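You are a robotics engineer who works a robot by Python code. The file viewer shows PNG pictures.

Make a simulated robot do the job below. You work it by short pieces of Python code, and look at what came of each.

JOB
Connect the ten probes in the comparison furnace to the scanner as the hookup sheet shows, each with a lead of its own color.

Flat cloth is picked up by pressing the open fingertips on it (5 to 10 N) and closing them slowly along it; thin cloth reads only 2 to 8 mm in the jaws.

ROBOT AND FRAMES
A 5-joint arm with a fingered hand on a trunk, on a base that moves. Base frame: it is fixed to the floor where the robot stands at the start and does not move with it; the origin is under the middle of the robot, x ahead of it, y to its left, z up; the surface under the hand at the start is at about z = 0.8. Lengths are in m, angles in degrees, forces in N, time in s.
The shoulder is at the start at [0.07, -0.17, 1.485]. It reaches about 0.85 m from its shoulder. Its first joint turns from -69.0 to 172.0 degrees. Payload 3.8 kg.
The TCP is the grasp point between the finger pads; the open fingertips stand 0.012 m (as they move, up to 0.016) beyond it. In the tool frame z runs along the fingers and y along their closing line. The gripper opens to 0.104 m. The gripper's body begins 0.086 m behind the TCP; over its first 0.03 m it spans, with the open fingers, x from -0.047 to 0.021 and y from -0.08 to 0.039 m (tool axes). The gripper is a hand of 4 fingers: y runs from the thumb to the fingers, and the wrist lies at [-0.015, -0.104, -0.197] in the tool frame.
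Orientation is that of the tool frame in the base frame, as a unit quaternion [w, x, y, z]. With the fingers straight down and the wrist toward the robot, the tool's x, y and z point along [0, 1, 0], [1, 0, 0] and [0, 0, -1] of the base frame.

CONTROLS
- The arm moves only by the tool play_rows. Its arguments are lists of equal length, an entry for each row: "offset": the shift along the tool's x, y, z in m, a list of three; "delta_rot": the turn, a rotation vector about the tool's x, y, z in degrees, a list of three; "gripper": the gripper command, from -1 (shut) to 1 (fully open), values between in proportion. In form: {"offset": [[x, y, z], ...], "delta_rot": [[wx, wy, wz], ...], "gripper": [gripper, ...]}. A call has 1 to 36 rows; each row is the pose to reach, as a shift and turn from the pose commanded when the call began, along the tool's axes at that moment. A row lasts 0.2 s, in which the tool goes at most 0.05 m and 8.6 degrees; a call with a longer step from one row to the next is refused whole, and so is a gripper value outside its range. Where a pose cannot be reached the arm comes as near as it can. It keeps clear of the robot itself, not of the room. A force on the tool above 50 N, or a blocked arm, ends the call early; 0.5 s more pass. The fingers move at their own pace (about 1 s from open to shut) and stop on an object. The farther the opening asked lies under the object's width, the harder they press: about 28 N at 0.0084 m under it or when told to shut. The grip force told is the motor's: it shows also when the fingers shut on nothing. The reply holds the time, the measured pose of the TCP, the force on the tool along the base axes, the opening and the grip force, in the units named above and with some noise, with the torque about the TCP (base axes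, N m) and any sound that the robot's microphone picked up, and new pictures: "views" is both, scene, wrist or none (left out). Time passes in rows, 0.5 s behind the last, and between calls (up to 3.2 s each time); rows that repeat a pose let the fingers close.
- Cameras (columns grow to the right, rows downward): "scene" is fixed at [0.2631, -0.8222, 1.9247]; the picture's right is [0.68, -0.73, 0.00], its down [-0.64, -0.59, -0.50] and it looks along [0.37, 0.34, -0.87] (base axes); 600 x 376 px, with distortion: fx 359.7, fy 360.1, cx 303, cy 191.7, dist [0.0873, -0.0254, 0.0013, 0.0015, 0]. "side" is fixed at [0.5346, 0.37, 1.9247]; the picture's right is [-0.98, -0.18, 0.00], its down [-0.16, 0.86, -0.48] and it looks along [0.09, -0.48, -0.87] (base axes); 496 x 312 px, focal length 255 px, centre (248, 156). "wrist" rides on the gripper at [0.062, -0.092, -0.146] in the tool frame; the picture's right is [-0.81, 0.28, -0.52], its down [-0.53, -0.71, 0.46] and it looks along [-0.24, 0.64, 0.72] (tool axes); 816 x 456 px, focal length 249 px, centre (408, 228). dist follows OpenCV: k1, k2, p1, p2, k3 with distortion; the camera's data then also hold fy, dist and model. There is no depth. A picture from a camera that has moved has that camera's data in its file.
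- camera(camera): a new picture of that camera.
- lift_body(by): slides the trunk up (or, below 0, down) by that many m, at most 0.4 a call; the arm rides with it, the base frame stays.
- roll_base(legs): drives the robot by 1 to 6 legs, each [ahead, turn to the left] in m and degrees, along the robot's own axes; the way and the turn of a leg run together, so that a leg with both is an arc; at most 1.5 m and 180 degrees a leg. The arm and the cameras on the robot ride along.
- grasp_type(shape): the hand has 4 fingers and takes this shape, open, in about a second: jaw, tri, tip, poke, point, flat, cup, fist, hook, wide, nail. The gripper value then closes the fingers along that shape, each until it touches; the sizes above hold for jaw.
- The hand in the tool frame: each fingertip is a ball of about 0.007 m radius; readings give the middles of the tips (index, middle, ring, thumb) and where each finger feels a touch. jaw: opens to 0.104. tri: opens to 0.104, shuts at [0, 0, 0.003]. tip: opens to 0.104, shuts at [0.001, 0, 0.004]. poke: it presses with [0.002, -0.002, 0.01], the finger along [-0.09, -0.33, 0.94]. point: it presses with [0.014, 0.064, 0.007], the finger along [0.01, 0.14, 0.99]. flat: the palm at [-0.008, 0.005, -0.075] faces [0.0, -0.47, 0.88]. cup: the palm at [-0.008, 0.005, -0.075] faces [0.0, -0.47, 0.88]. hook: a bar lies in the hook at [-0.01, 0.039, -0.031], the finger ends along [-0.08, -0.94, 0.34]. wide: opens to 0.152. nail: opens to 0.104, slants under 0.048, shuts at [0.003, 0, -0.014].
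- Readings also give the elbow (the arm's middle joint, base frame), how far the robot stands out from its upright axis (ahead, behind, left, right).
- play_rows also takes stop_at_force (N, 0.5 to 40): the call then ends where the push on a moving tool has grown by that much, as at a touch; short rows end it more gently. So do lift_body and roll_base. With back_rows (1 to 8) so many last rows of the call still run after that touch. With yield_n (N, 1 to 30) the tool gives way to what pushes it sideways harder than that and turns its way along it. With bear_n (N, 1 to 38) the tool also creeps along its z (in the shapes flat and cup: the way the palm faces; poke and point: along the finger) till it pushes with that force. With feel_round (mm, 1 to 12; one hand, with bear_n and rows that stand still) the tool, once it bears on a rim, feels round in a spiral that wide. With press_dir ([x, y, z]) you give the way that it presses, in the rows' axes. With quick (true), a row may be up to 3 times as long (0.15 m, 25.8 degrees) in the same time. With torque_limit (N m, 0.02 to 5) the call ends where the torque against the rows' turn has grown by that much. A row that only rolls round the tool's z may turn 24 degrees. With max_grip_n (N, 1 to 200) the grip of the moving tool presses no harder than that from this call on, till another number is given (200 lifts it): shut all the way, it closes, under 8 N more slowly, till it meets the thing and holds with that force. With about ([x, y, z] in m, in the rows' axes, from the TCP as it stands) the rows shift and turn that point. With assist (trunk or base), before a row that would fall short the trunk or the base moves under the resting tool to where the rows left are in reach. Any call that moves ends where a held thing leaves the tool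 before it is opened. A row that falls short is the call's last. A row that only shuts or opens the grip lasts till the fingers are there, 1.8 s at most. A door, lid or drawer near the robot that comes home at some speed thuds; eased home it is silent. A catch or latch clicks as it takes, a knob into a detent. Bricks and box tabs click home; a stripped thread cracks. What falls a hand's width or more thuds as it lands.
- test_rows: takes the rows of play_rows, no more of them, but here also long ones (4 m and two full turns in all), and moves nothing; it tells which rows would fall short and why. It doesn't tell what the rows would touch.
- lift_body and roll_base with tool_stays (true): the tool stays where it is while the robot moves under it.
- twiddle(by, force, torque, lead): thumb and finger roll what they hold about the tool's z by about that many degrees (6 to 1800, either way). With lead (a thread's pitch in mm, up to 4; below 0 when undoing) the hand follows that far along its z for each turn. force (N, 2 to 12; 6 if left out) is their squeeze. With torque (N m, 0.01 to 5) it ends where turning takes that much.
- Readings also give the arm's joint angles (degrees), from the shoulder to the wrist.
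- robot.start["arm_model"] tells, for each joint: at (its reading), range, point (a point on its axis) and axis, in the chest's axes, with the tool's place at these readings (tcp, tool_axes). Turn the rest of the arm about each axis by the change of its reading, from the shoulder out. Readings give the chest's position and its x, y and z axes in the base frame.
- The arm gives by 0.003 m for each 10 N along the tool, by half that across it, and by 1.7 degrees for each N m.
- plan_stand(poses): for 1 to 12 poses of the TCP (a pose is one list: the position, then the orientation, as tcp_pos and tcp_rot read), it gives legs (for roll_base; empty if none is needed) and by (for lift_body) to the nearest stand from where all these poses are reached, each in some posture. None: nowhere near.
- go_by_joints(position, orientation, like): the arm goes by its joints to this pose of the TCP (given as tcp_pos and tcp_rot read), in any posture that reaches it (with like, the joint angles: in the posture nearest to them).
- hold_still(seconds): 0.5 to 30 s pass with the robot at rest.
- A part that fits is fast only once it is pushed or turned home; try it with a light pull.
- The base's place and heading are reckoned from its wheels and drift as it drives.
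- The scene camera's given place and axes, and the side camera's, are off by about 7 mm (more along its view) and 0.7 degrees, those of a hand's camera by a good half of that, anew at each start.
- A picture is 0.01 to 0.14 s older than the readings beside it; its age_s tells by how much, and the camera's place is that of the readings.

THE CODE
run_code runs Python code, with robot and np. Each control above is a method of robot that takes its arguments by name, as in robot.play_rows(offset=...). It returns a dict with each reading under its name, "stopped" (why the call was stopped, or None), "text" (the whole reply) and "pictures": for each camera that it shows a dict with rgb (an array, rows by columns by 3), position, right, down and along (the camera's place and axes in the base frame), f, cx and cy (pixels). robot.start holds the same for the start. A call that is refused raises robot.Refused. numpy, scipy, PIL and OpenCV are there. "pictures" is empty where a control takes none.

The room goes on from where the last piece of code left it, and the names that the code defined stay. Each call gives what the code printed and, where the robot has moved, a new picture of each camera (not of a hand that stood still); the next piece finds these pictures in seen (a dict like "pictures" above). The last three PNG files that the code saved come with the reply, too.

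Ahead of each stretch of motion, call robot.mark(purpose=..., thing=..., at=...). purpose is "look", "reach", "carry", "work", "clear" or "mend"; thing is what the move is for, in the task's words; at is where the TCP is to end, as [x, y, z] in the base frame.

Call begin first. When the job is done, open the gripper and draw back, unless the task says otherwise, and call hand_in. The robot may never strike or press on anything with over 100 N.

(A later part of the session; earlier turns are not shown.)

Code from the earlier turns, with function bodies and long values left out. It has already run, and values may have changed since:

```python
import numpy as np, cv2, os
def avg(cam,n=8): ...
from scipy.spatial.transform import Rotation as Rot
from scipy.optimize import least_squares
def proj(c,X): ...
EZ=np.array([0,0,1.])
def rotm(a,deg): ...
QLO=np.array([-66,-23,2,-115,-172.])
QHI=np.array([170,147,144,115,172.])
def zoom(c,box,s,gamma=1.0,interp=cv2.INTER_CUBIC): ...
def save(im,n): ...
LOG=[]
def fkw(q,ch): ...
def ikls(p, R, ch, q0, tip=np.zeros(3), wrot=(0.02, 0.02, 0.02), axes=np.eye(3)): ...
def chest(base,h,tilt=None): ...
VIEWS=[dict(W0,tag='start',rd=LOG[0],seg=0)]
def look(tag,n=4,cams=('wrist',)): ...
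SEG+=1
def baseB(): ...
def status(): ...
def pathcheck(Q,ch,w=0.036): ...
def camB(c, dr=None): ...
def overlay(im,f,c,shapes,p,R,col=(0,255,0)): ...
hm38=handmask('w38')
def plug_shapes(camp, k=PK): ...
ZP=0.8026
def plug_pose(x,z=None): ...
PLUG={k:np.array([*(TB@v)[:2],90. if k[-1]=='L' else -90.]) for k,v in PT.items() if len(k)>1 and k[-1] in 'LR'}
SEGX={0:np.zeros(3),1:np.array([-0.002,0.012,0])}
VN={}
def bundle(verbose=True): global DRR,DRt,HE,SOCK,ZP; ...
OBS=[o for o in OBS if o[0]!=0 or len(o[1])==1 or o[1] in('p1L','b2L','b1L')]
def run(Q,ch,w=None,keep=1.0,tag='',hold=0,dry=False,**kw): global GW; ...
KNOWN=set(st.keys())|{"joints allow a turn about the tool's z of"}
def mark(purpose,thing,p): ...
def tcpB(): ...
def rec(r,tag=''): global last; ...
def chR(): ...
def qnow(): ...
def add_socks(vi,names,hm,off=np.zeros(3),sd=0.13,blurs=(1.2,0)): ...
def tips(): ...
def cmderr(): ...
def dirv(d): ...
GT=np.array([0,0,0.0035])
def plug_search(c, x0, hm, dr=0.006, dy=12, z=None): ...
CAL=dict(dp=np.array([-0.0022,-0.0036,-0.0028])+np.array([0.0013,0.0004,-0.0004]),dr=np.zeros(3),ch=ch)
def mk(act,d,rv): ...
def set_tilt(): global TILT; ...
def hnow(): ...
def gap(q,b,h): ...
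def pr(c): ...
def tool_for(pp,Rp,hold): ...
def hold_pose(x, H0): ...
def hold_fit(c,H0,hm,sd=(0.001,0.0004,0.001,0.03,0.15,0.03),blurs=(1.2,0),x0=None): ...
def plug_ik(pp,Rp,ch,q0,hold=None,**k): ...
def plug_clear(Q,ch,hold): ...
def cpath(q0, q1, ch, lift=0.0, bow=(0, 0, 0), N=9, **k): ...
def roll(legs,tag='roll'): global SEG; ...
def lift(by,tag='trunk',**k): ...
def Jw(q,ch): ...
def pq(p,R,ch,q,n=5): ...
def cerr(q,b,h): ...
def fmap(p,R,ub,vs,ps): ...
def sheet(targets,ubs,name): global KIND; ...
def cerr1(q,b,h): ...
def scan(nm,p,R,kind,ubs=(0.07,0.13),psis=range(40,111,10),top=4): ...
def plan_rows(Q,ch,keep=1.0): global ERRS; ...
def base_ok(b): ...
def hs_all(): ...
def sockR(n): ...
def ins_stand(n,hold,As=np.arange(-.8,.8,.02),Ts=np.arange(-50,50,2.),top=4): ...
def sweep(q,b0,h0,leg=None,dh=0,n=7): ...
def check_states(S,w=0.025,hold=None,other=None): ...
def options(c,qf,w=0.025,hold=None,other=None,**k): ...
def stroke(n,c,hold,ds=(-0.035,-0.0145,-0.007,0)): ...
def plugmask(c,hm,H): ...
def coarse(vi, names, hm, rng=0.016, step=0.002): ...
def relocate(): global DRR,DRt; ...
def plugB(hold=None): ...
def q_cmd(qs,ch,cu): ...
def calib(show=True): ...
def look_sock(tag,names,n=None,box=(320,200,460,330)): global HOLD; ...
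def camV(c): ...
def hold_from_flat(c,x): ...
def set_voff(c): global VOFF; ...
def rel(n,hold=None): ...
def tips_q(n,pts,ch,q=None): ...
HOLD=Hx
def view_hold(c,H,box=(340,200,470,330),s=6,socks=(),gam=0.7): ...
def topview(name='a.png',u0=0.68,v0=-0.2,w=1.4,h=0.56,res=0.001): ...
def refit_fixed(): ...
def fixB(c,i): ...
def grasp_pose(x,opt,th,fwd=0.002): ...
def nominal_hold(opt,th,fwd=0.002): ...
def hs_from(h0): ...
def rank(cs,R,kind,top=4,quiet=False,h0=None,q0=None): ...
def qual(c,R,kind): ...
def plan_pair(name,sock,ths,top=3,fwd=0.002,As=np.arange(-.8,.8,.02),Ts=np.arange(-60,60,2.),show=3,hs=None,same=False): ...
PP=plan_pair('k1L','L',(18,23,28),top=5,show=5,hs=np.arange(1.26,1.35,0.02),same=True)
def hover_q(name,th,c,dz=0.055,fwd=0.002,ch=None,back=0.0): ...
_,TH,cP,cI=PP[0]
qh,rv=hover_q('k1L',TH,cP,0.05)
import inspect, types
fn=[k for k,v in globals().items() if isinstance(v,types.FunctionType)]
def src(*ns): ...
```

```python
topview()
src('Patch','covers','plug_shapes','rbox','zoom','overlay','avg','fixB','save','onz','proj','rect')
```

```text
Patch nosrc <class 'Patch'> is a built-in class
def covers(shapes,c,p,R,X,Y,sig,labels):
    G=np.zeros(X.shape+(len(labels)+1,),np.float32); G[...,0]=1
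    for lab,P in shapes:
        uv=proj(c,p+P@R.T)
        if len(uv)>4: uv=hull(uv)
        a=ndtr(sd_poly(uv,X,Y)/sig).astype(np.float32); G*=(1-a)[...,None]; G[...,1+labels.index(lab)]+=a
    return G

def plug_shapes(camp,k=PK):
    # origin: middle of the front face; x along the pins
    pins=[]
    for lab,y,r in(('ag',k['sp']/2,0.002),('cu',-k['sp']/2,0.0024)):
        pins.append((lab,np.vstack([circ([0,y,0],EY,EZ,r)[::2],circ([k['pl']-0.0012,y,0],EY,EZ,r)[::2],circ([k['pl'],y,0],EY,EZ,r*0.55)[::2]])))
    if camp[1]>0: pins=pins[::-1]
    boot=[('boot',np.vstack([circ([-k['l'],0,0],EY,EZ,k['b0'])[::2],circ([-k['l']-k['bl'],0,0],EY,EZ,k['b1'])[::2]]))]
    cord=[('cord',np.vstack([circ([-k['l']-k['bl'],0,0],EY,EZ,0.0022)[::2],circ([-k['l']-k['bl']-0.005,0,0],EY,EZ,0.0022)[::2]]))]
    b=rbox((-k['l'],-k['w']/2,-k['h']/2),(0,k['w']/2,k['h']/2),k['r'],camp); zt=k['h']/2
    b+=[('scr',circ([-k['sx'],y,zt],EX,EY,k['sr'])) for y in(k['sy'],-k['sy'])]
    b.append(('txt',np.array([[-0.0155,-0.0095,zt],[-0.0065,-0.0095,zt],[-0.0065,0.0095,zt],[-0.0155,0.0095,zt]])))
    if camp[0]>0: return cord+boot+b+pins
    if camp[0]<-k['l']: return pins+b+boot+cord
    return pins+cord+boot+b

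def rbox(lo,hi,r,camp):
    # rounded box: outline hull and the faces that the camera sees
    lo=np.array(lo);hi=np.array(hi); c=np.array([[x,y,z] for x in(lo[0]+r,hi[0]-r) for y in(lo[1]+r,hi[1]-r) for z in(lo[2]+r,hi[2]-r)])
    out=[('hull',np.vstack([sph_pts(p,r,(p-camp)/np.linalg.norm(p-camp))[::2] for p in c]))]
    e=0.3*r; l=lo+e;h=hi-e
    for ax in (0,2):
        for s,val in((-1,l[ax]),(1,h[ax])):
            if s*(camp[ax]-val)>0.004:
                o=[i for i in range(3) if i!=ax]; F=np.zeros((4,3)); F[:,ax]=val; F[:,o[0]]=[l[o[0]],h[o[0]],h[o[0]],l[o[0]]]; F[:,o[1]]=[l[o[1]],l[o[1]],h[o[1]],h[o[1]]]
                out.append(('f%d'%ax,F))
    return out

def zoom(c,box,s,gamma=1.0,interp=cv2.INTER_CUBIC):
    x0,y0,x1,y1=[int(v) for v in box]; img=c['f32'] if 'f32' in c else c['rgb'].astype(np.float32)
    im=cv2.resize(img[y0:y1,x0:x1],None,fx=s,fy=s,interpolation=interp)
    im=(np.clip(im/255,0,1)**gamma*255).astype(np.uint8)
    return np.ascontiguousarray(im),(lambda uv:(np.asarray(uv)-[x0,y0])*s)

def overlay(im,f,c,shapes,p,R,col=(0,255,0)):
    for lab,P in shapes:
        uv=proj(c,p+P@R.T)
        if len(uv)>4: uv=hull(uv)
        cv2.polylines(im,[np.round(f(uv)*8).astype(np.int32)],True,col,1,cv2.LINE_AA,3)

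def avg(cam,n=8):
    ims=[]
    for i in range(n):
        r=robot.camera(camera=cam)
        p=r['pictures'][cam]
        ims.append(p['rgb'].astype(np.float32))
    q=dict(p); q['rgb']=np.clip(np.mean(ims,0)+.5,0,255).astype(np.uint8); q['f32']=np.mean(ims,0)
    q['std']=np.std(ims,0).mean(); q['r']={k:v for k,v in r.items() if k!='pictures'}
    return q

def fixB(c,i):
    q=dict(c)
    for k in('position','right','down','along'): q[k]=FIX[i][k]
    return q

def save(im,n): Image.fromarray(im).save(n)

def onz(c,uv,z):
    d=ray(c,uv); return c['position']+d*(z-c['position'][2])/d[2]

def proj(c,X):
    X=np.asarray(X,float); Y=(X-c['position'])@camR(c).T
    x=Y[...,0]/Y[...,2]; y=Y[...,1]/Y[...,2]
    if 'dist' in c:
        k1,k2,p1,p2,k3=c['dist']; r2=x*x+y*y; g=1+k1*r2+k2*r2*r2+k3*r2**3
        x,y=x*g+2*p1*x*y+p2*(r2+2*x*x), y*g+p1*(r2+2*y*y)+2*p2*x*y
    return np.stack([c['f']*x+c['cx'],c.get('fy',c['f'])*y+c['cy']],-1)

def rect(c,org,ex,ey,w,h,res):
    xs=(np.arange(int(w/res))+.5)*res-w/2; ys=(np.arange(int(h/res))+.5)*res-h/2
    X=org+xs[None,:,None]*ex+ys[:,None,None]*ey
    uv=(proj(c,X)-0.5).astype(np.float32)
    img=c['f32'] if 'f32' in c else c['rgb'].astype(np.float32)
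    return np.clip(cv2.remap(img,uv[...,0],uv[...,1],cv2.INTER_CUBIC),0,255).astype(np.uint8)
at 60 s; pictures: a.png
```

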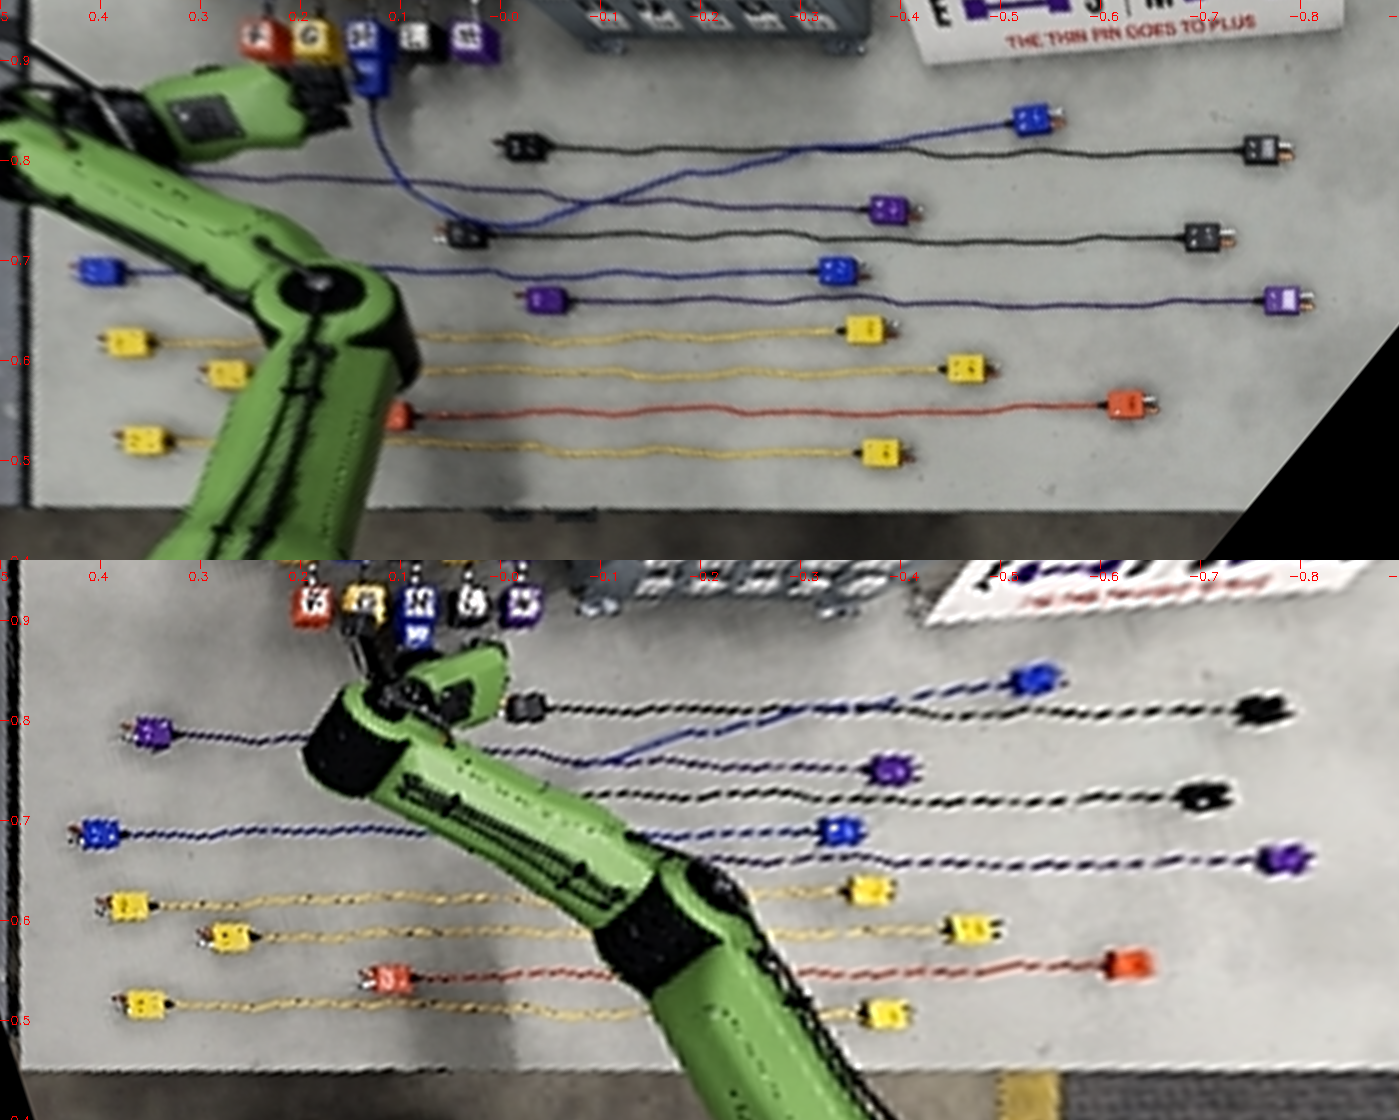

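```python
c=avg('wrist',3); save(zoom(c,(0,0,816,456),2,0.8)[0],'a.png')
s=avg('scene',1); save(zoom(s,(0,0,600,376),2)[0],'b.png')
for t_,th,c_,d in PP[:6]: print(round(t_,1),th); pr(c_); pr(d)
print(HOLD, last['text'])
for l in LOG: print(l['tag'],l.get('time'),end='; ')
```

```text
12.2 28
a 0.120 t -26.5 h 1.280 b [ 0.105 -0.021 56.431] q [-42.  75.  90. -20. 131.] k [ 1.7  1.9 -1.9] ax [-0.6  0.8 -0. ] s 0.15 gap 20 qc 2.7 tot 6.8
a -0.120 t 22.0 h 1.280 b [ 0.06  -0.131 78.431] q [ 22.  50.  50. -98. 148.] k [-1.  -1.4  0.6] ax [0.9 0.2 0.4] s 0.17 gap 22 qc 1.9 tot 5.4
12.8 23
a 0.180 t -29.7 h 1.300 b [ 0.131  0.032 53.254] q [-44.  73.  92. -22. 125.] k [ 1.5  1.6 -1.6] ax [-0.6  0.8 -0.1] s 0.14 gap 19 qc 2.0 tot 6.3
a -0.160 t 23.2 h 1.300 b [ 0.063 -0.111 76.453] q [ 25.  48.  45. -95. 144.] k [-1.1 -1.3  0.6] ax [0.9 0.1 0.4] s 0.16 gap 24 qc 2.2 tot 6.5
12.9 28
a 0.180 t -31.1 h 1.300 b [ 0.132  0.031 51.846] q [-40.  69.  90. -17. 122.] k [ 1.5  1.4 -1.5] ax [-0.5  0.9  0.1] s 0.16 gap 20 qc 1.7 tot 6.3
a -0.180 t 27.6 h 1.300 b [ 0.059 -0.131 79.491] q [ 22.  49.  46. -94. 150.] k [-1.  -1.3  0.7] ax [0.9 0.2 0.4] s 0.16 gap 23 qc 2.1 tot 6.6
13.5 18
a 0.220 t -30.6 h 1.320 b [ 0.147  0.068 52.317] q [-45.  71.  92. -24. 120.] k [ 1.3  1.3 -1.3] ax [-0.5  0.8 -0.1] s 0.13 gap 20 qc 1.3 tot 5.9
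a -0.177 t 22.0 h 1.320 b [ 0.068 -0.089 74.317] q [ 28.  46.  40. -93. 139.] k [-1.3 -1.3  0.7] ax [0.9 0.  0.3] s 0.16 gap 25 qc 2.6 tot 7.5
13.5 18
a 0.220 t -32.4 h 1.300 b [ 0.15   0.067 50.519] q [-47.  76.  96. -26. 124.] k [ 1.5  1.8 -1.9] ax [-0.6  0.8 -0.2] s 0.13 gap 17 qc 2.7 tot 6.9
a -0.180 t 23.3 h 1.300 b [ 0.066 -0.091 73.77 ] q [ 28.  47.  43. -97. 138.] k [-1.2 -1.3  0.6] ax [0.9 0.  0.3] s 0.16 gap 24 qc 2.3 tot 6.6
13.9 23
a 0.220 t -32.2 h 1.320 b [ 0.15   0.067 50.702] q [-42.  68.  90. -19. 118.] k [ 1.3  1.2 -1.2] ax [-0.5  0.9  0.1] s 0.15 gap 21 qc 1.3 tot 6.1
a -0.194 t 26.0 h 1.320 b [ 0.064 -0.105 76.702] q [ 24.  47.  42. -92. 145.] k [-1.2 -1.3  0.7] ax [0.9 0.2 0.4] s 0.16 gap 25 qc 2.3 tot 7.8
(array([0.0112, 0.0017, 0.0117]), array([[ 0.8962,  0.0092,  0.4436],
       [-0.0063, -0.9994,  0.0333],
       [ 0.4436, -0.0327, -0.8956]])) clock: 60.0
tcp_pos: [0.8353, -0.0245, 0.9019]
tcp_rot: [0.056, 0.959, -0.038, 0.275]
wrist_force: [-0.5, 0.9, -0.1]
ft_torque: [0.02, 0.02, -0.01]
grip_width: 0.0366
finger_force: 0.1
shape: tip
fingertips: [[-0.0002, 0.0266, 0.0036], [-0.0086, -0.004, -0.048], [-0.0254, -0.0068, -0.0551], [-0.0006, -0.0273, 0.0027]]
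joint angles: [18.8, 55.6, 0.0, 68.0, 0.0, -115.8, 147.8]
elbow: [0.5154, -0.1089, 1.0592]
joints allow a turn about the tool's z of: [10.0, 0.0]
trunk travel left (down, up): [-0.683, 0.257]
robot x, y, heading: [0.0371, -0.1374, 74.6]
stands out: [0.482, 0.272, 0.309, 0.755]
chest position: [0.085, -0.1552, 1.234]
chest axes: [[0.2671, 0.9637, 0.0002], [-0.9629, 0.2669, 0.0393], [0.0378, -0.0107, 0.9992]]
stops so far: 2
start None;  None; roll None; lift None; hover None; align None; open wide None; down None; hold None; slide None; around None; grip None; lift None; roll None; swing None; roll None; rise None; trunk None; line up None; push None; home None; home2 None; let go None;
at 60 s; pictures: a.png, b.png
```

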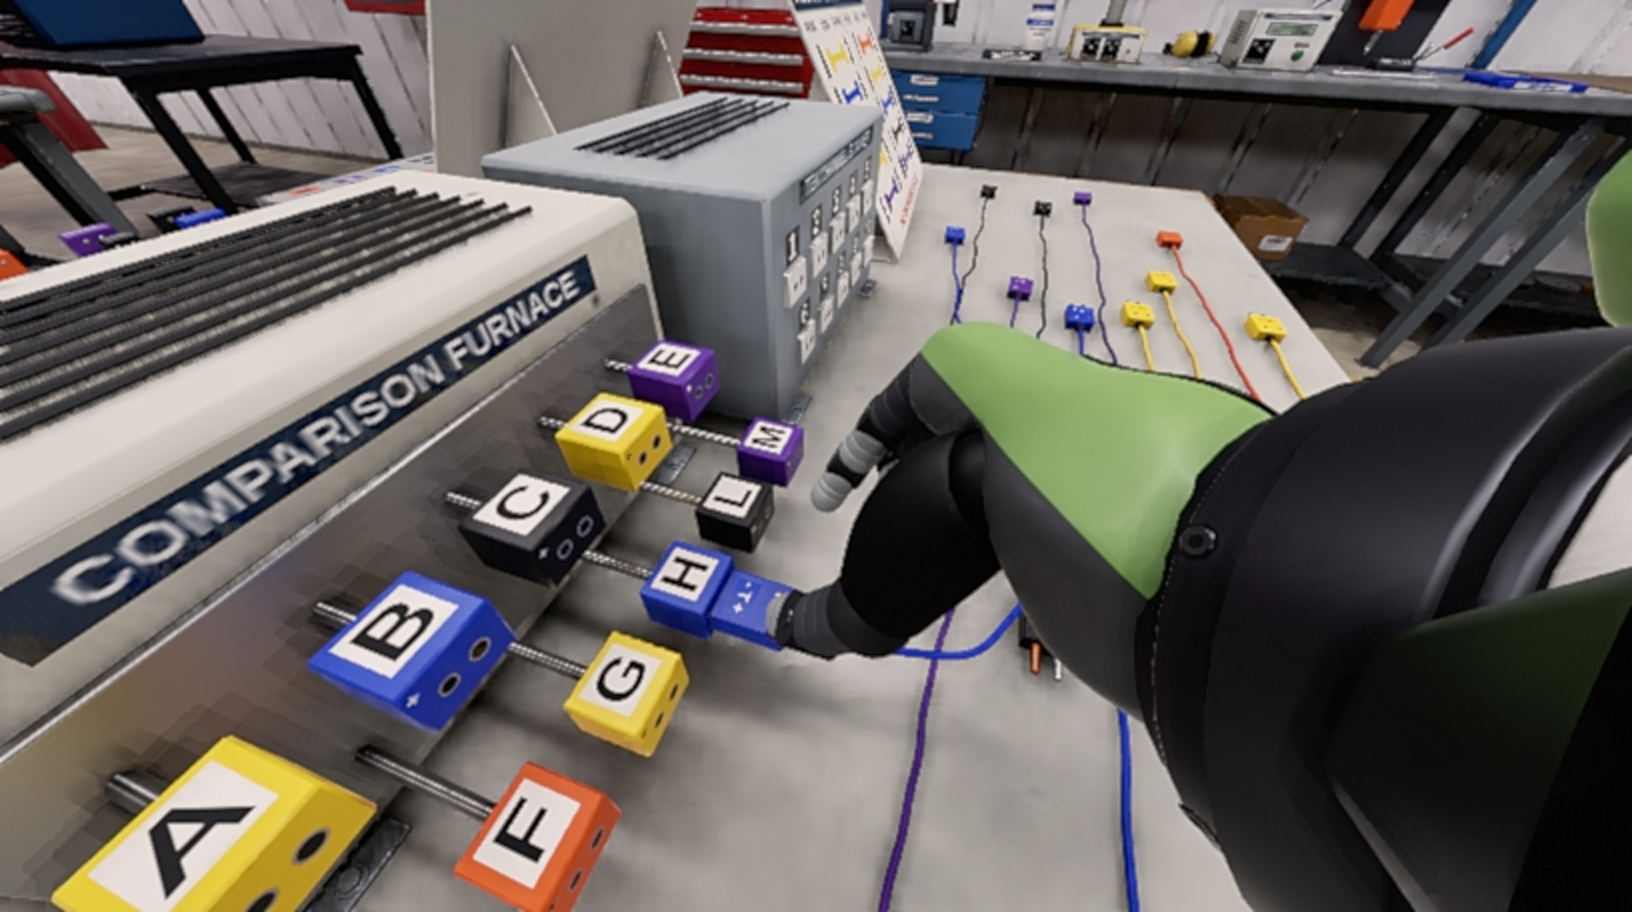

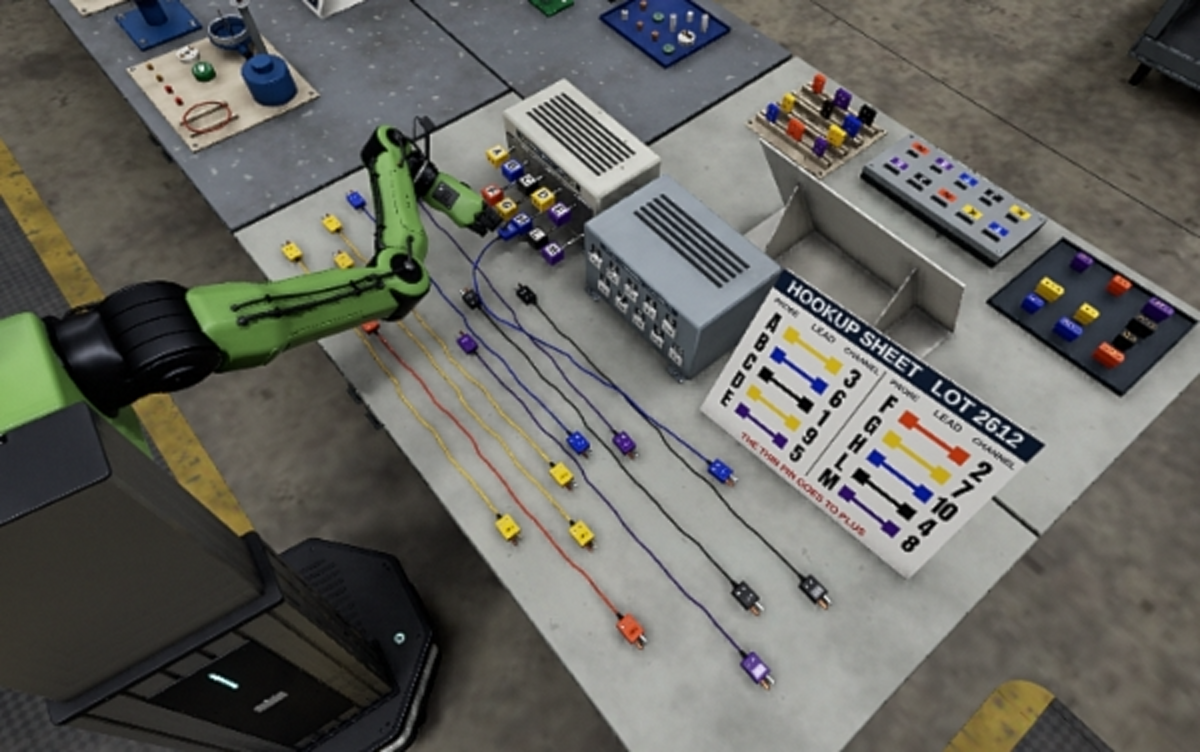

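```python
import time
def pinch_ik(x,opt,th,ch,q0,dz=0.0,fwd=0.002,wal=1.0,wrot=(0.03,0.006,0.02),al=0.0,lat=0.0):
    # pinch point over the plug; wrot = weights of roll (about the plug axis), tilt, yaw; wal = weight of the place along the axis
    e1=dirv(x[2]); e2=np.cross(EZ,e1); A=np.array([e1,e2,EZ]); p,R=grasp_pose(x,opt,th,fwd); P=p+R@GT+[0,0,dz]+al*e1+lat*e2
    def f(q):
        E,W,pp,RR=fkw(q,ch); return np.r_[A@(pp+RR@GT-P)*[wal,1,1],A@Rot.from_matrix(RR@R.T).as_rotvec()*wrot]*1000
    s=least_squares(f,np.clip(q0,QLO+2.1,QHI-2.1),bounds=(QLO+2,QHI-2),x_scale=10); E,W,pp,RR=fkw(s.x,ch)
    return s.x,A@(pp+RR@GT-P)*1000,A@Rot.from_matrix(RR@R.T).as_rotvec(degrees=True)
def hov(x,opt,th,ch,q,dz=0.045,wal=0.1):
    for s in(0,0.5,1): q,e,rv=pinch_ik(x,opt,th,ch,q,dz*s,wal=wal if s else 1,wrot=(0.02,0.02,0.02))
    return q,e,rv
for t_,th,c_,d in PP[:6]:
    ch=chest(c_['b'],c_['h']); q,e,rv=hov(PLUG['k1L'],'L',th,ch,c_['q']); print(th,round(c_['h'],2),'hover',q.round(),e.round(),rv.round(1),'gap',round(cerr1(q,c_['b'],c_['h'])[0]*1000),check_states([(q,ch)],0.038))
    options(c_,q,0.038)
```

```text
28 1.28 hover [-48.  89. 102. -36. 147.] [33. -0. -0.] [-2.4  3.8 -4. ] gap 13 gear 0.030 fl bench 0.044 arm 0.23
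arm: gear 0.047 fl bench -0.001 arm 0.16 ->[0.68 0.21 0.81] | roll: gear 0.022 fl bench -0.001 arm 0.20 ->[0.81 0.01 0.81] | lift: gear 0.022 fl bench -0.001 arm 0.20 ->[0.81 0.01 0.86]
arm: gear 0.047 fl bench -0.001 arm 0.16 ->[0.68 0.21 0.81] | lift: gear 0.141 fl bench -0.001 arm 0.20 ->[0.68 0.21 0.86] | roll: gear 0.030 fl bench 0.044 arm 0.23 ->[0.81 0.01 0.86]
roll: gear -0.007 scanner bench 0.087 arm 0.13 ->[ 0.9  -0.16  0.9 ] | arm: gear -0.005 scanner bench -0.001 arm 0.13 ->[0.81 0.01 0.81] | lift: gear 0.022 fl bench -0.001 arm 0.20 ->[0.81 0.01 0.86]
roll: gear -0.007 scanner bench 0.087 arm 0.13 ->[ 0.9  -0.16  0.9 ] | lift: gear -0.008 scanner bench 0.087 arm 0.13 ->[ 0.9  -0.16  0.94] | arm: gear -0.006 scanner bench 0.044 arm 0.15 ->[0.81 0.01 0.86]
lift: gear 0.047 fl bench 0.087 arm 0.17 ->[0.84 0.1  0.94] | arm: gear 0.073 fu bench 0.044 arm 0.20 ->[0.68 0.21 0.86] | roll: gear 0.030 fl bench 0.044 arm 0.23 ->[0.81 0.01 0.86]
lift: gear 0.047 fl bench 0.087 arm 0.17 ->[0.84 0.1  0.94] | roll: gear -0.008 scanner bench 0.132 arm 0.15 ->[ 0.9  -0.16  0.94] | arm: gear -0.006 scanner bench 0.044 arm 0.15 ->[0.81 0.01 0.86]
23 1.3 hover [-52.  89. 104. -39. 142.] [30. -0. -0.] [-2.2  4.7 -4.1] gap 13 gear 0.030 fl bench 0.044 arm 0.24
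arm: gear 0.047 fl bench -0.021 arm 0.16 ->[0.67 0.18 0.79] | roll: gear 0.024 fl bench -0.021 arm 0.19 ->[0.81 0.   0.79] | lift: gear 0.022 fl bench -0.021 arm 0.19 ->[0.81 0.   0.86]
arm: gear 0.047 fl bench -0.021 arm 0.16 ->[0.67 0.18 0.79] | lift: gear 0.155 fl bench -0.021 arm 0.19 ->[0.67 0.18 0.86] | roll: gear 0.030 fl bench 0.044 arm 0.24 ->[0.81 0.   0.86]
roll: gear -0.024 scanner bench 0.087 arm 0.11 ->[ 0.92 -0.15  0.9 ] | arm: gear -0.022 scanner bench -0.021 arm 0.11 ->[0.81 0.   0.79] | lift: gear 0.022 fl bench -0.021 arm 0.19 ->[0.81 0.   0.86]
roll: gear -0.024 scanner bench 0.087 arm 0.11 ->[ 0.92 -0.15  0.9 ] | lift: gear -0.026 scanner bench 0.087 arm 0.11 ->[ 0.92 -0.15  0.96] | arm: gear -0.019 scanner bench 0.044 arm 0.15 ->[0.81 0.   0.86]
lift: gear 0.047 fl bench 0.087 arm 0.17 ->[0.84 0.1  0.96] | arm: gear 0.081 fu bench 0.044 arm 0.22 ->[0.67 0.18 0.86] | roll: gear 0.030 fl bench 0.044 arm 0.24 ->[0.81 0.   0.86]
lift: gear 0.047 fl bench 0.087 arm 0.17 ->[0.84 0.1  0.96] | roll: gear -0.016 scanner bench 0.152 arm 0.15 ->[ 0.92 -0.15  0.96] | arm: gear -0.019 scanner bench 0.044 arm 0.15 ->[0.81 0.   0.86]
28 1.3 hover [-49.  86. 101. -30. 141.] [28. -0. -0.] [ 0.8  4.4 -2.7] gap 14 gear 0.027 fl bench 0.044 arm 0.23
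arm: gear 0.047 fl bench -0.021 arm 0.16 ->[0.66 0.19 0.79] | roll: gear 0.023 fl bench -0.021 arm 0.19 ->[0.81 0.   0.79] | lift: gear 0.020 fl bench -0.021 arm 0.19 ->[0.81 0.   0.86]
arm: gear 0.047 fl bench -0.021 arm 0.16 ->[0.66 0.19 0.79] | lift: gear 0.157 fl bench -0.021 arm 0.19 ->[0.66 0.19 0.86] | roll: gear 0.027 fl bench 0.044 arm 0.23 ->[0.81 0.   0.86]
roll: gear -0.022 scanner bench 0.087 arm 0.11 ->[ 0.92 -0.17  0.9 ] | arm: gear -0.020 scanner bench -0.021 arm 0.11 ->[0.81 0.   0.79] | lift: gear 0.020 fl bench -0.021 arm 0.19 ->[0.81 0.   0.86]
roll: gear -0.022 scanner bench 0.087 arm 0.11 ->[ 0.92 -0.17  0.9 ] | lift: gear -0.023 scanner bench 0.087 arm 0.11 ->[ 0.92 -0.17  0.96] | arm: gear -0.018 scanner bench 0.044 arm 0.15 ->[0.81 0.   0.86]
lift: gear 0.047 fl bench 0.087 arm 0.17 ->[0.84 0.1  0.96] | arm: gear 0.081 fu bench 0.044 arm 0.22 ->[0.66 0.19 0.86] | roll: gear 0.027 fl bench 0.044 arm 0.23 ->[0.81 0.   0.86]
lift: gear 0.047 fl bench 0.087 arm 0.17 ->[0.84 0.1  0.96] | roll: gear -0.016 scanner bench 0.152 arm 0.15 ->[ 0.92 -0.17  0.96] | arm: gear -0.018 scanner bench 0.044 arm 0.15 ->[0.81 0.   0.86]
18 1.32 hover [-55.  88. 104. -41. 139.] [26. -0. -0.] [-1.7  5.2 -3.9] gap 14 gear 0.029 fl bench 0.045 arm 0.24
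arm: gear 0.047 fl bench -0.041 arm 0.16 ->[0.67 0.15 0.77] | roll: gear 0.032 fl bench -0.041 arm 0.18 ->[0.81 0.   0.77] | lift: gear 0.021 fl bench -0.041 arm 0.18 ->[ 0.81 -0.    0.86]
arm: gear 0.047 fl bench -0.041 arm 0.16 ->[0.67 0.15 0.77] | lift: gear 0.155 fl bench -0.041 arm 0.18 ->[0.67 0.15 0.86] | roll: gear 0.029 fl bench 0.045 arm 0.24 ->[ 0.81 -0.    0.86]
roll: gear -0.038 scanner bench 0.087 arm 0.11 ->[ 0.93 -0.13  0.9 ] | arm: gear -0.035 scanner bench -0.041 arm 0.11 ->[0.81 0.   0.77] | lift: gear 0.021 fl bench -0.041 arm 0.18 ->[ 0.81 -0.    0.86]
roll: gear -0.038 scanner bench 0.087 arm 0.11 ->[ 0.93 -0.13  0.9 ] | lift: gear -0.039 scanner bench 0.087 arm 0.11 ->[ 0.94 -0.13  0.98] | arm: gear -0.014 scanner bench 0.045 arm 0.17 ->[ 0.81 -0.    0.86]
lift: gear 0.047 fl bench 0.087 arm 0.17 ->[0.84 0.1  0.98] | arm: gear 0.091 fu bench 0.045 arm 0.24 ->[0.67 0.15 0.86] | roll: gear 0.029 fl bench 0.045 arm 0.24 ->[ 0.81 -0.    0.86]
lift: gear 0.047 fl bench 0.087 arm 0.17 ->[0.84 0.1  0.98] | roll: gear 0.004 scanner bench 0.172 arm 0.16 ->[ 0.94 -0.13  0.98] | arm: gear -0.014 scanner bench 0.045 arm 0.17 ->[ 0.81 -0.    0.86]
18 1.3 hover [-53.  90. 109. -46. 139.] [29. -0. -0.] [-4.1  5.  -4.5] gap 11 gear 0.030 fl bench 0.043 arm 0.24
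arm: gear 0.047 fl bench -0.022 arm 0.16 ->[0.65 0.17 0.79] | roll: gear 0.024 fl bench -0.022 arm 0.20 ->[0.81 0.   0.79] | lift: gear 0.023 fl bench -0.022 arm 0.20 ->[0.81 0.   0.86]
arm: gear 0.047 fl bench -0.022 arm 0.16 ->[0.65 0.17 0.79] | lift: gear 0.172 fl bench -0.022 arm 0.20 ->[0.66 0.17 0.86] | roll: gear 0.030 fl bench 0.043 arm 0.24 ->[0.81 0.   0.86]
roll: gear -0.035 scanner bench 0.087 arm 0.10 ->[ 0.93 -0.15  0.9 ] | arm: gear -0.033 scanner bench -0.022 arm 0.10 ->[0.81 0.   0.79] | lift: gear 0.023 fl bench -0.022 arm 0.20 ->[0.81 0.   0.86]
roll: gear -0.035 scanner bench 0.087 arm 0.10 ->[ 0.93 -0.15  0.9 ] | lift: gear -0.036 scanner bench 0.087 arm 0.10 ->[ 0.93 -0.16  0.96] | arm: gear -0.023 scanner bench 0.043 arm 0.14 ->[0.81 0.   0.86]
lift: gear 0.047 fl bench 0.087 arm 0.17 ->[0.84 0.1  0.96] | arm: gear 0.081 fu bench 0.043 arm 0.22 ->[0.66 0.17 0.86] | roll: gear 0.030 fl bench 0.043 arm 0.24 ->[0.81 0.   0.86]
lift: gear 0.047 fl bench 0.087 arm 0.17 ->[0.84 0.1  0.96] | roll: gear -0.016 scanner bench 0.152 arm 0.14 ->[ 0.93 -0.16  0.96] | arm: gear -0.023 scanner bench 0.043 arm 0.14 ->[0.81 0.   0.86]
23 1.32 hover [-52.  86. 102. -33. 137.] [24. -0. -0.] [ 1.   4.8 -2.8] gap 14 gear 0.027 fl bench 0.044 arm 0.23
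arm: gear 0.047 fl bench -0.041 arm 0.16 ->[0.66 0.16 0.77] | roll: gear 0.030 fl bench -0.041 arm 0.18 ->[ 0.81 -0.    0.77] | lift: gear 0.019 fl bench -0.041 arm 0.18 ->[ 0.81 -0.    0.86]
arm: gear 0.047 fl bench -0.041 arm 0.16 ->[0.66 0.16 0.77] | lift: gear 0.159 fl bench -0.041 arm 0.18 ->[0.66 0.16 0.86] | roll: gear 0.027 fl bench 0.044 arm 0.23 ->[ 0.81 -0.    0.86]
roll: gear -0.035 scanner bench 0.087 arm 0.10 ->[ 0.93 -0.15  0.9 ] | arm: gear -0.033 scanner bench -0.041 arm 0.10 ->[ 0.81 -0.    0.77] | lift: gear 0.019 fl bench -0.041 arm 0.18 ->[ 0.81 -0.    0.86]
roll: gear -0.035 scanner bench 0.087 arm 0.10 ->[ 0.93 -0.15  0.9 ] | lift: gear -0.036 scanner bench 0.087 arm 0.10 ->[ 0.93 -0.15  0.98] | arm: gear -0.012 scanner bench 0.044 arm 0.16 ->[ 0.81 -0.    0.86]
lift: gear 0.047 fl bench 0.087 arm 0.17 ->[0.84 0.1  0.98] | arm: gear 0.091 fu bench 0.044 arm 0.24 ->[0.66 0.16 0.86] | roll: gear 0.027 fl bench 0.044 arm 0.23 ->[ 0.81 -0.    0.86]
lift: gear 0.047 fl bench 0.087 arm 0.17 ->[0.84 0.1  0.98] | roll: gear 0.004 scanner bench 0.172 arm 0.16 ->[ 0.93 -0.15  0.98] | arm: gear -0.012 scanner bench 0.044 arm 0.16 ->[ 0.81 -0.    0.86]
at 60 s; pictures: none, as the robot has not moved
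```

```python
for l in LOG: print(l['tag'],l.get('clock'),l.get('stopped'),np.round(l['wrist_force'],1),l['grip_width'],l['finger_force'],l['joint angles'] if 'joint angles' in l else '')
ch=calib(); print('gap vec',((CAL['cmd'][0]-tcpB()[0])*1000).round(1))
for t_,th,c_,d in PP[:3]:
    for x in (c_,d):
        ch=chest(x['b'],x['h']); cu=(np.array([x['b'][0],x['b'][1],x['h']-0.002]),rotm(EZ,x['b'][2])); qu=q_cmd(x['q'],ch,cu); print(((fkw(qu,cu)[2]-fkw(x['q'],ch)[2])*1000).round(1),(x['q']-qu).round(1),end=' | ')
    print()
```

```text
start 0.0 None [-0.1 -0.1 -0.3] 0.1035 0.1 [-51.3, 129.8, 0.0, 119.1, 0.0, -28.8, 129.8]
 0.9 None [-0.9  0.8 -0.2] 0.1032 0.0 [-51.2, 130.2, 0.0, 119.2, 0.0, -28.9, 130.2]
roll 4.5 None [-0.6  0.  -0.9] 0.1039 0.0 [-54.3, 143.9, 0.0, 119.7, 0.0, -31.7, 143.8]
lift 6.5 None [-0.4 -0.7 -0.4] 0.1039 0.0 [-53.0, 143.9, 0.0, 120.9, 0.0, -31.9, 143.2]
hover 9.8 None [-0.5  0.4 -0.3] 0.0384 0.1 [-42.0, 68.4, 0.0, 93.7, 0.0, -31.2, 132.6]
align 11.0 None [-5.6  0.5  2.7] 0.0479 0.1 [-36.3, 63.5, 0.0, 86.3, 0.0, -27.6, 125.4]
open wide 12.5 None [-0.2  0.3  0.2] 0.0955 0.1 [-38.4, 63.1, 0.0, 88.6, 0.0, -28.8, 125.6]
down 15.4 stopped in row 11: the force on the tool changed by as much as was asked; the commanded pose now lies on the row's line, as far along as the tool got [-0.4  0.8  3.9] 0.0964 0.1 [-32.2, 55.2, 0.0, 82.5, 0.0, -26.0, 116.3]
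hold 23.4 None [ 0.7 -1.6  8.6] 0.0854 0.0 [-31.9, 55.4, 0.0, 82.4, 0.0, -26.0, 116.2]
slide 31.1 None [ 1.4  0.  -0.4] 0.0969 0.2 [-35.3, 56.7, 0.0, 88.6, 0.0, -30.9, 118.9]
around 33.4 None [ 2.9 -0.4  7.9] 0.0355 0.0 [-31.7, 56.3, 0.0, 76.8, 0.0, -13.9, 112.0]
grip 35.2 stopped in row 3: the arm was blocked (hand on something outside); the commanded pose is now the measured one [-0.5  0.2  2.7] 0.0229 28.0 [-31.6, 56.5, 0.0, 74.9, 0.0, -9.9, 110.3]
lift 36.8 None [ 0.   1.1 -0.5] 0.0242 12.4 [-50.5, 76.4, 0.0, 92.8, 0.0, -23.2, 135.3]
roll 38.6 None [-0.3 -0.1  0.6] 0.0233 12.8 [-50.4, 76.4, 0.0, 92.7, 0.0, -23.3, 134.8]
swing 44.0 stopped in row 18: the arm was blocked; the commanded pose is now the measured one [-1.2 -0.9 -1. ] 0.0238 12.3 [0.1, 41.7, 0.0, 70.7, 0.0, -102.3, 158.3]
roll 45.8 None [-0.3 -0.1  0.8] 0.0238 12.6 [0.0, 41.8, 0.0, 70.8, 0.0, -102.4, 158.3]
rise 48.0 None [0.6 0.4 0.1] 0.0249 12.5 [22.9, 51.7, 0.0, 57.7, 0.0, -111.5, 148.3]
trunk 50.8 None [ 0.8  0.6 -0.5] 0.0249 13.1 [23.1, 51.9, 0.0, 57.7, 0.0, -110.8, 148.1]
line up 51.9 None [0.  0.4 0.3] 0.0249 12.5 [26.5, 51.9, 0.0, 51.6, 0.0, -106.6, 145.3]
push 54.8 stopped in row 12: the force on the tool changed by as much as was asked; the commanded pose now lies on the row's line, as far along as the tool got [-3.5  0.2  1. ] 0.0222 28.6 [28.9, 52.4, 0.0, 47.4, 0.0, -103.1, 144.7]
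home 56.4 None [-11.3   2.    1.2] 0.0226 27.6 [29.4, 52.6, 0.0, 46.4, 0.0, -102.2, 144.5]
home2 57.8 None [-15.1   3.7   4.9] 0.0227 27.8 [30.5, 52.6, 0.0, 44.2, 0.0, -100.1, 144.6]
let go 60.0 None [-0.5  0.9 -0.1] 0.0366 0.1 [18.8, 55.6, 0.0, 68.0, 0.0, -115.8, 147.8]
calib dp [-1.5 -3.6 -3.5] dr [-0.4 -0.  -0.2] err 10.9 bias [-2.4  0.   8.5 -7.8  2.6] needed [-3.  -0.1 11.5 -8.8  3. ]
gap vec [-8.4  2.8  6.4]
[ -6.6 -17.7  10.8] [ 0.6  0.7  8.  -7.8 -1.1] | [-10.8   8.8  20.8] [-4.4 -0.5  8.5 -7.8  3.7] | 
[ -6.7 -17.9  10.5] [ 0.7  0.4  8.1 -7.8 -1.3] | [-10.5   9.9  23.6] [-4.7 -0.8  8.5 -7.8  3.9] | 
[ -9.  -16.9  10. ] [ 0.8  0.   7.9 -7.8 -1.7] | [-11.9   8.7  22.7] [-4.6 -0.7  8.5 -7.8  3.9] |
at 60 s; pictures: scene, wrist, side
```

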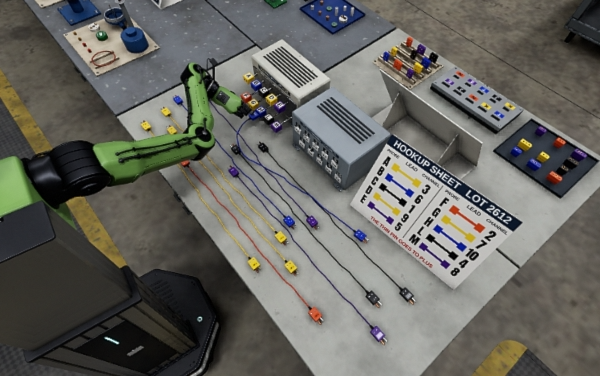

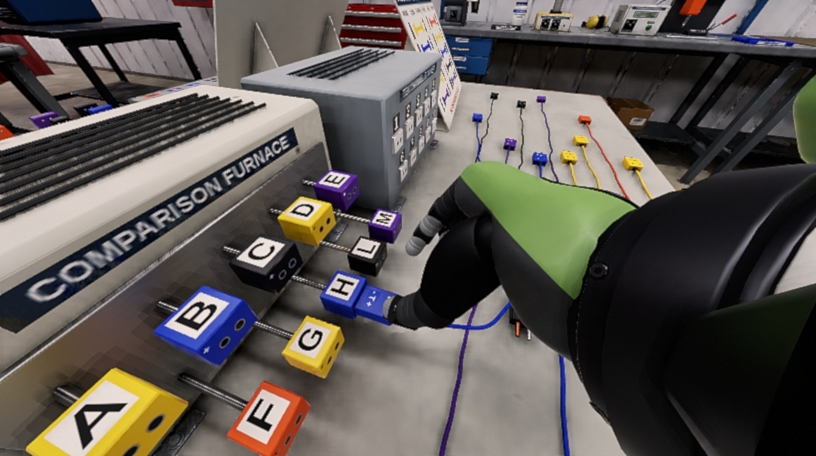

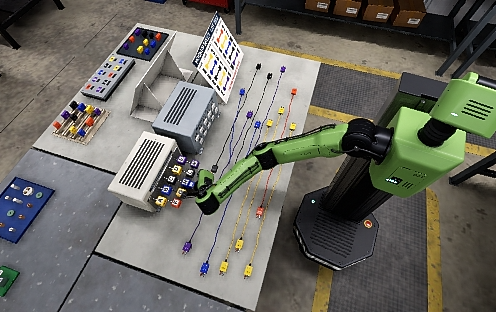

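```python
t_,TH,cP,cI=PP[0]; NAME='k1L'
qH,e,rv=hov(PLUG[NAME],'L',TH,chest(cP['b'],cP['h']),cP['q'],0.055); pH=fkw(qH,chest(cP['b'],cP['h']))[2]; print(qH.round(),e.round(),rv.round(1),pH)
mark('reach','black lead, probe end',grasp_pose(PLUG[NAME],'L',TH)[0])
lift(cP['h']-hnow())
ch=calib(); Q=cpath(qnow(),qH,ch); pathcheck(Q,ch); run(Q,ch,keep=0.5,tag='to k1L'); print(ERRS)
print(check_states(sweep(qnow(),baseB(),hnow(),leg=(cP['a'],cP['t'])),0.038), fkw(qnow(),chest(cP['b'],hnow()))[2])
```

```text
[-48.  90. 104. -41. 147.] [39. -0. -0.] [-4.4  4.3 -5.5] [0.8096 0.012  0.8653]
tcpB [0.8377 0.0935 0.9443] q [  18.9   55.5   68.1 -116.3  147.7] F [-0.1953 -0.7361  0.2   ] w 0.0366 ff 0.0 base [ 0.064 -0.133 82.939] tilt [ 2.25 -0.27] stop None
calib dp [-2.7 -6.3 -1.6] dr [-0.6  0.1 -0.5] err 13.0 bias [-2.4 -0.   8.2 -7.9  2.5] needed [-2.9 -0.1 11.6 -8.8  2.9]
19 rows; hand 0.070 table 2 @ 18 arm 0.202 table min tcp z 0.866 smin 0.026
[to k1L] 19 rows; miss mm [ 1.3 -4.3 -3. ] deg [-0.45 -0.02 -0.31]
tcpB [0.6775 0.2026 0.8626] q [-49.9  92.  105.2 -42.5 150.2] F [ 0.6372 -0.2098 -0.5   ] w 0.0366 ff 0.0 base [ 0.064 -0.133 82.939] tilt [ 2.23 -0.27] stop None
['stops so far: 2']
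[13, 13, 13, 14, 16, 16, 16, 15, 15, 14, 13, 12, 11, 10, 10, 9, 9, 9, 9]
gear 0.037 fl bench 0.050 arm 0.24 [0.8049 0.0095 0.8622]
at 65 s; pictures: scene, wrist, side
```

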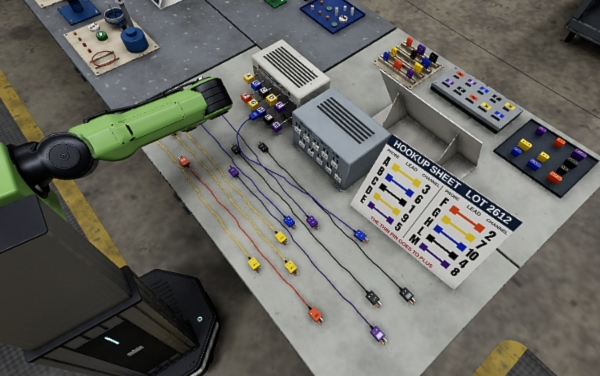

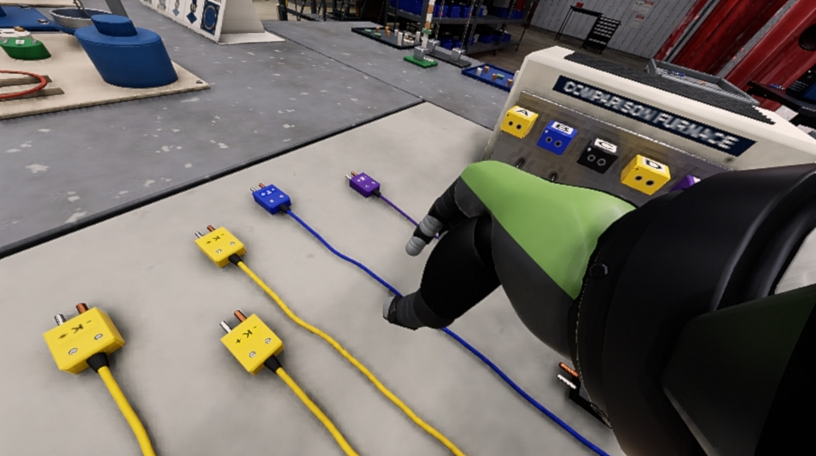

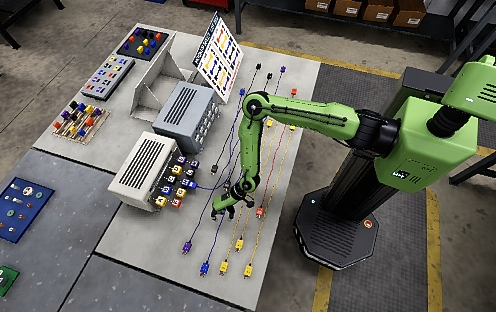

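```python
KNOWN|={'stops so far'}
def show_plug(c,x,s=6,r=45,gam=0.6):
    cb=camB(c); u=proj(cb,[x[0],x[1],ZP]); x0=int(np.clip(u[0]-r*1.3,0,816-2.6*r)); y0=int(np.clip(u[1]-r,0,456-2*r))
    im,f_=zoom(cb,(x0,y0,x0+int(2.6*r),y0+2*r),s,gam); raw=im.copy(); p,R=plug_pose(x); overlay(im,f_,cb,plug_shapes(R.T@(cb['position']-p)),p,R); return np.hstack([raw,im])
roll([[cP['a'],cP['t']]])
c=look('hover k1L',6)
r=plug_search(camB(c),PLUG[NAME],hm38); print(r)
save(show_plug(c,r[0]),'a.png')
```

```text
tcpB [0.8053 0.0126 0.8621] q [-49.9  91.9 105.1 -42.5 150.1] F [ 0.4103 -0.0409  0.    ] w 0.0366 ff 0.1 base [ 0.105 -0.026 57.039] tilt [ 1.89 -1.2 ] stop None
(array([ 0.8129, -0.0323, 87.6543]), array([0.0002, 0.0001, 0.5314]), np.float32(0.06786298), np.float64(0.20662251655629138))
at 67 s; pictures: scene, wrist, side, a.png
```

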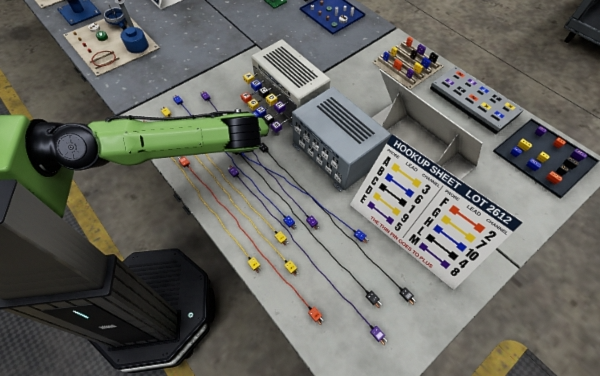

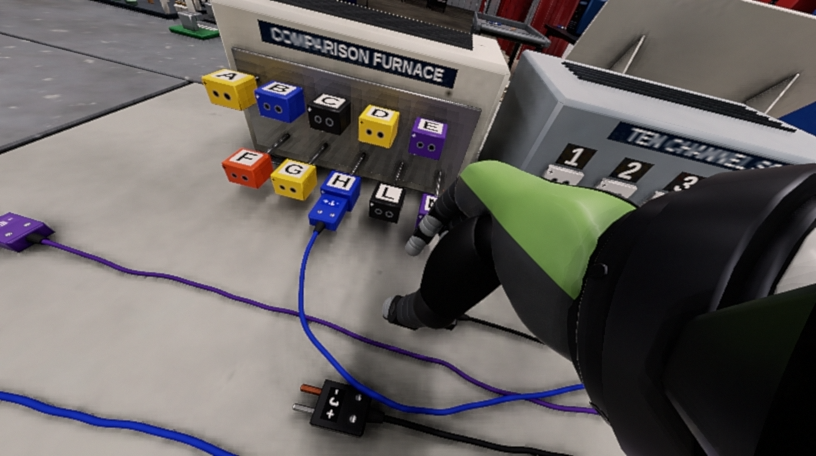

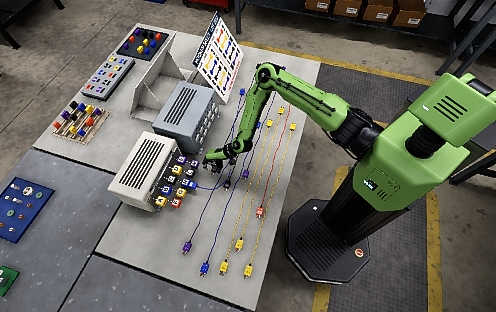

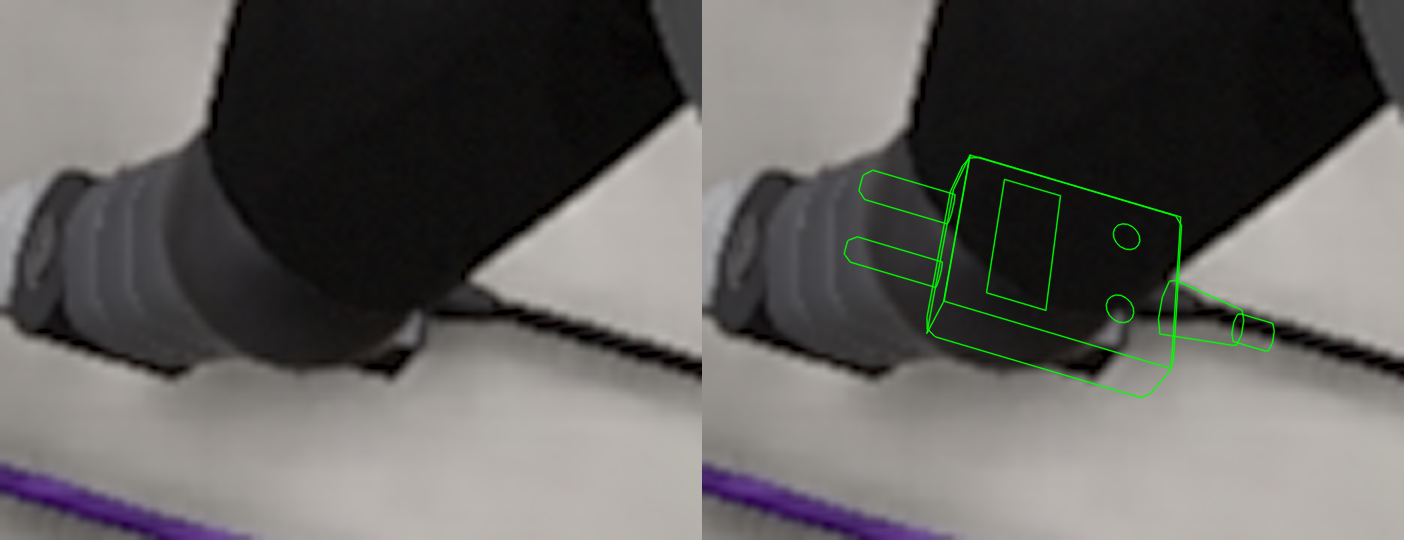

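```python
vi=len(VIEWS)-1
add_socks(vi,'ABCDEFGL',hm38); bundle(False); relocate(); print(SEGX[SEG],VN[vi]*1000)
print(PLUG['k1L'],[ (o[0],o[1]) for o in OBS if o[1].startswith('k1L')])
r2=plug_search(camB(c),PLUG['k2L'],hm38); print('k2L',r2)
save(np.vstack([show_plug(c,PLUG['k1L']),show_plug(c,r2[0])]),'a.png')
save(zoom(c,(530,120,730,220),6,0.9)[0],'b.png')
```

```text
{'A': ((-0.9, 0.3), 0.05, np.float64(0.93)), 'B': ((-1.3, 0.0), 0.039, np.float64(0.93)), 'C': ((-1.5, -0.1), 0.042, np.float64(0.92)), 'D': ((-1.5, -0.3), 0.031, np.float64(0.91)), 'E': ((-2.0, -0.4), 0.032, np.float64(0.9)), 'F': ((-0.6, -0.1), 0.045, np.float64(0.9)), 'G': ((-0.6, -0.3), 0.042, np.float64(0.89)), 'L': ((-1.3, -0.5), 0.044, np.float64(0.87))}
[0.0061 0.0094 0.7118] [-0.0011 -0.0009  0.6528  0.6729 -0.0996 -0.0067]
[ 0.8101 -0.0277 90.2424] []
k2L (array([ 0.7251,  0.0246, 91.5243]), array([0.    , 0.    , 0.1337]), np.float32(0.08841278), np.float64(0.820625))
at 67 s; pictures: a.png, b.png
```

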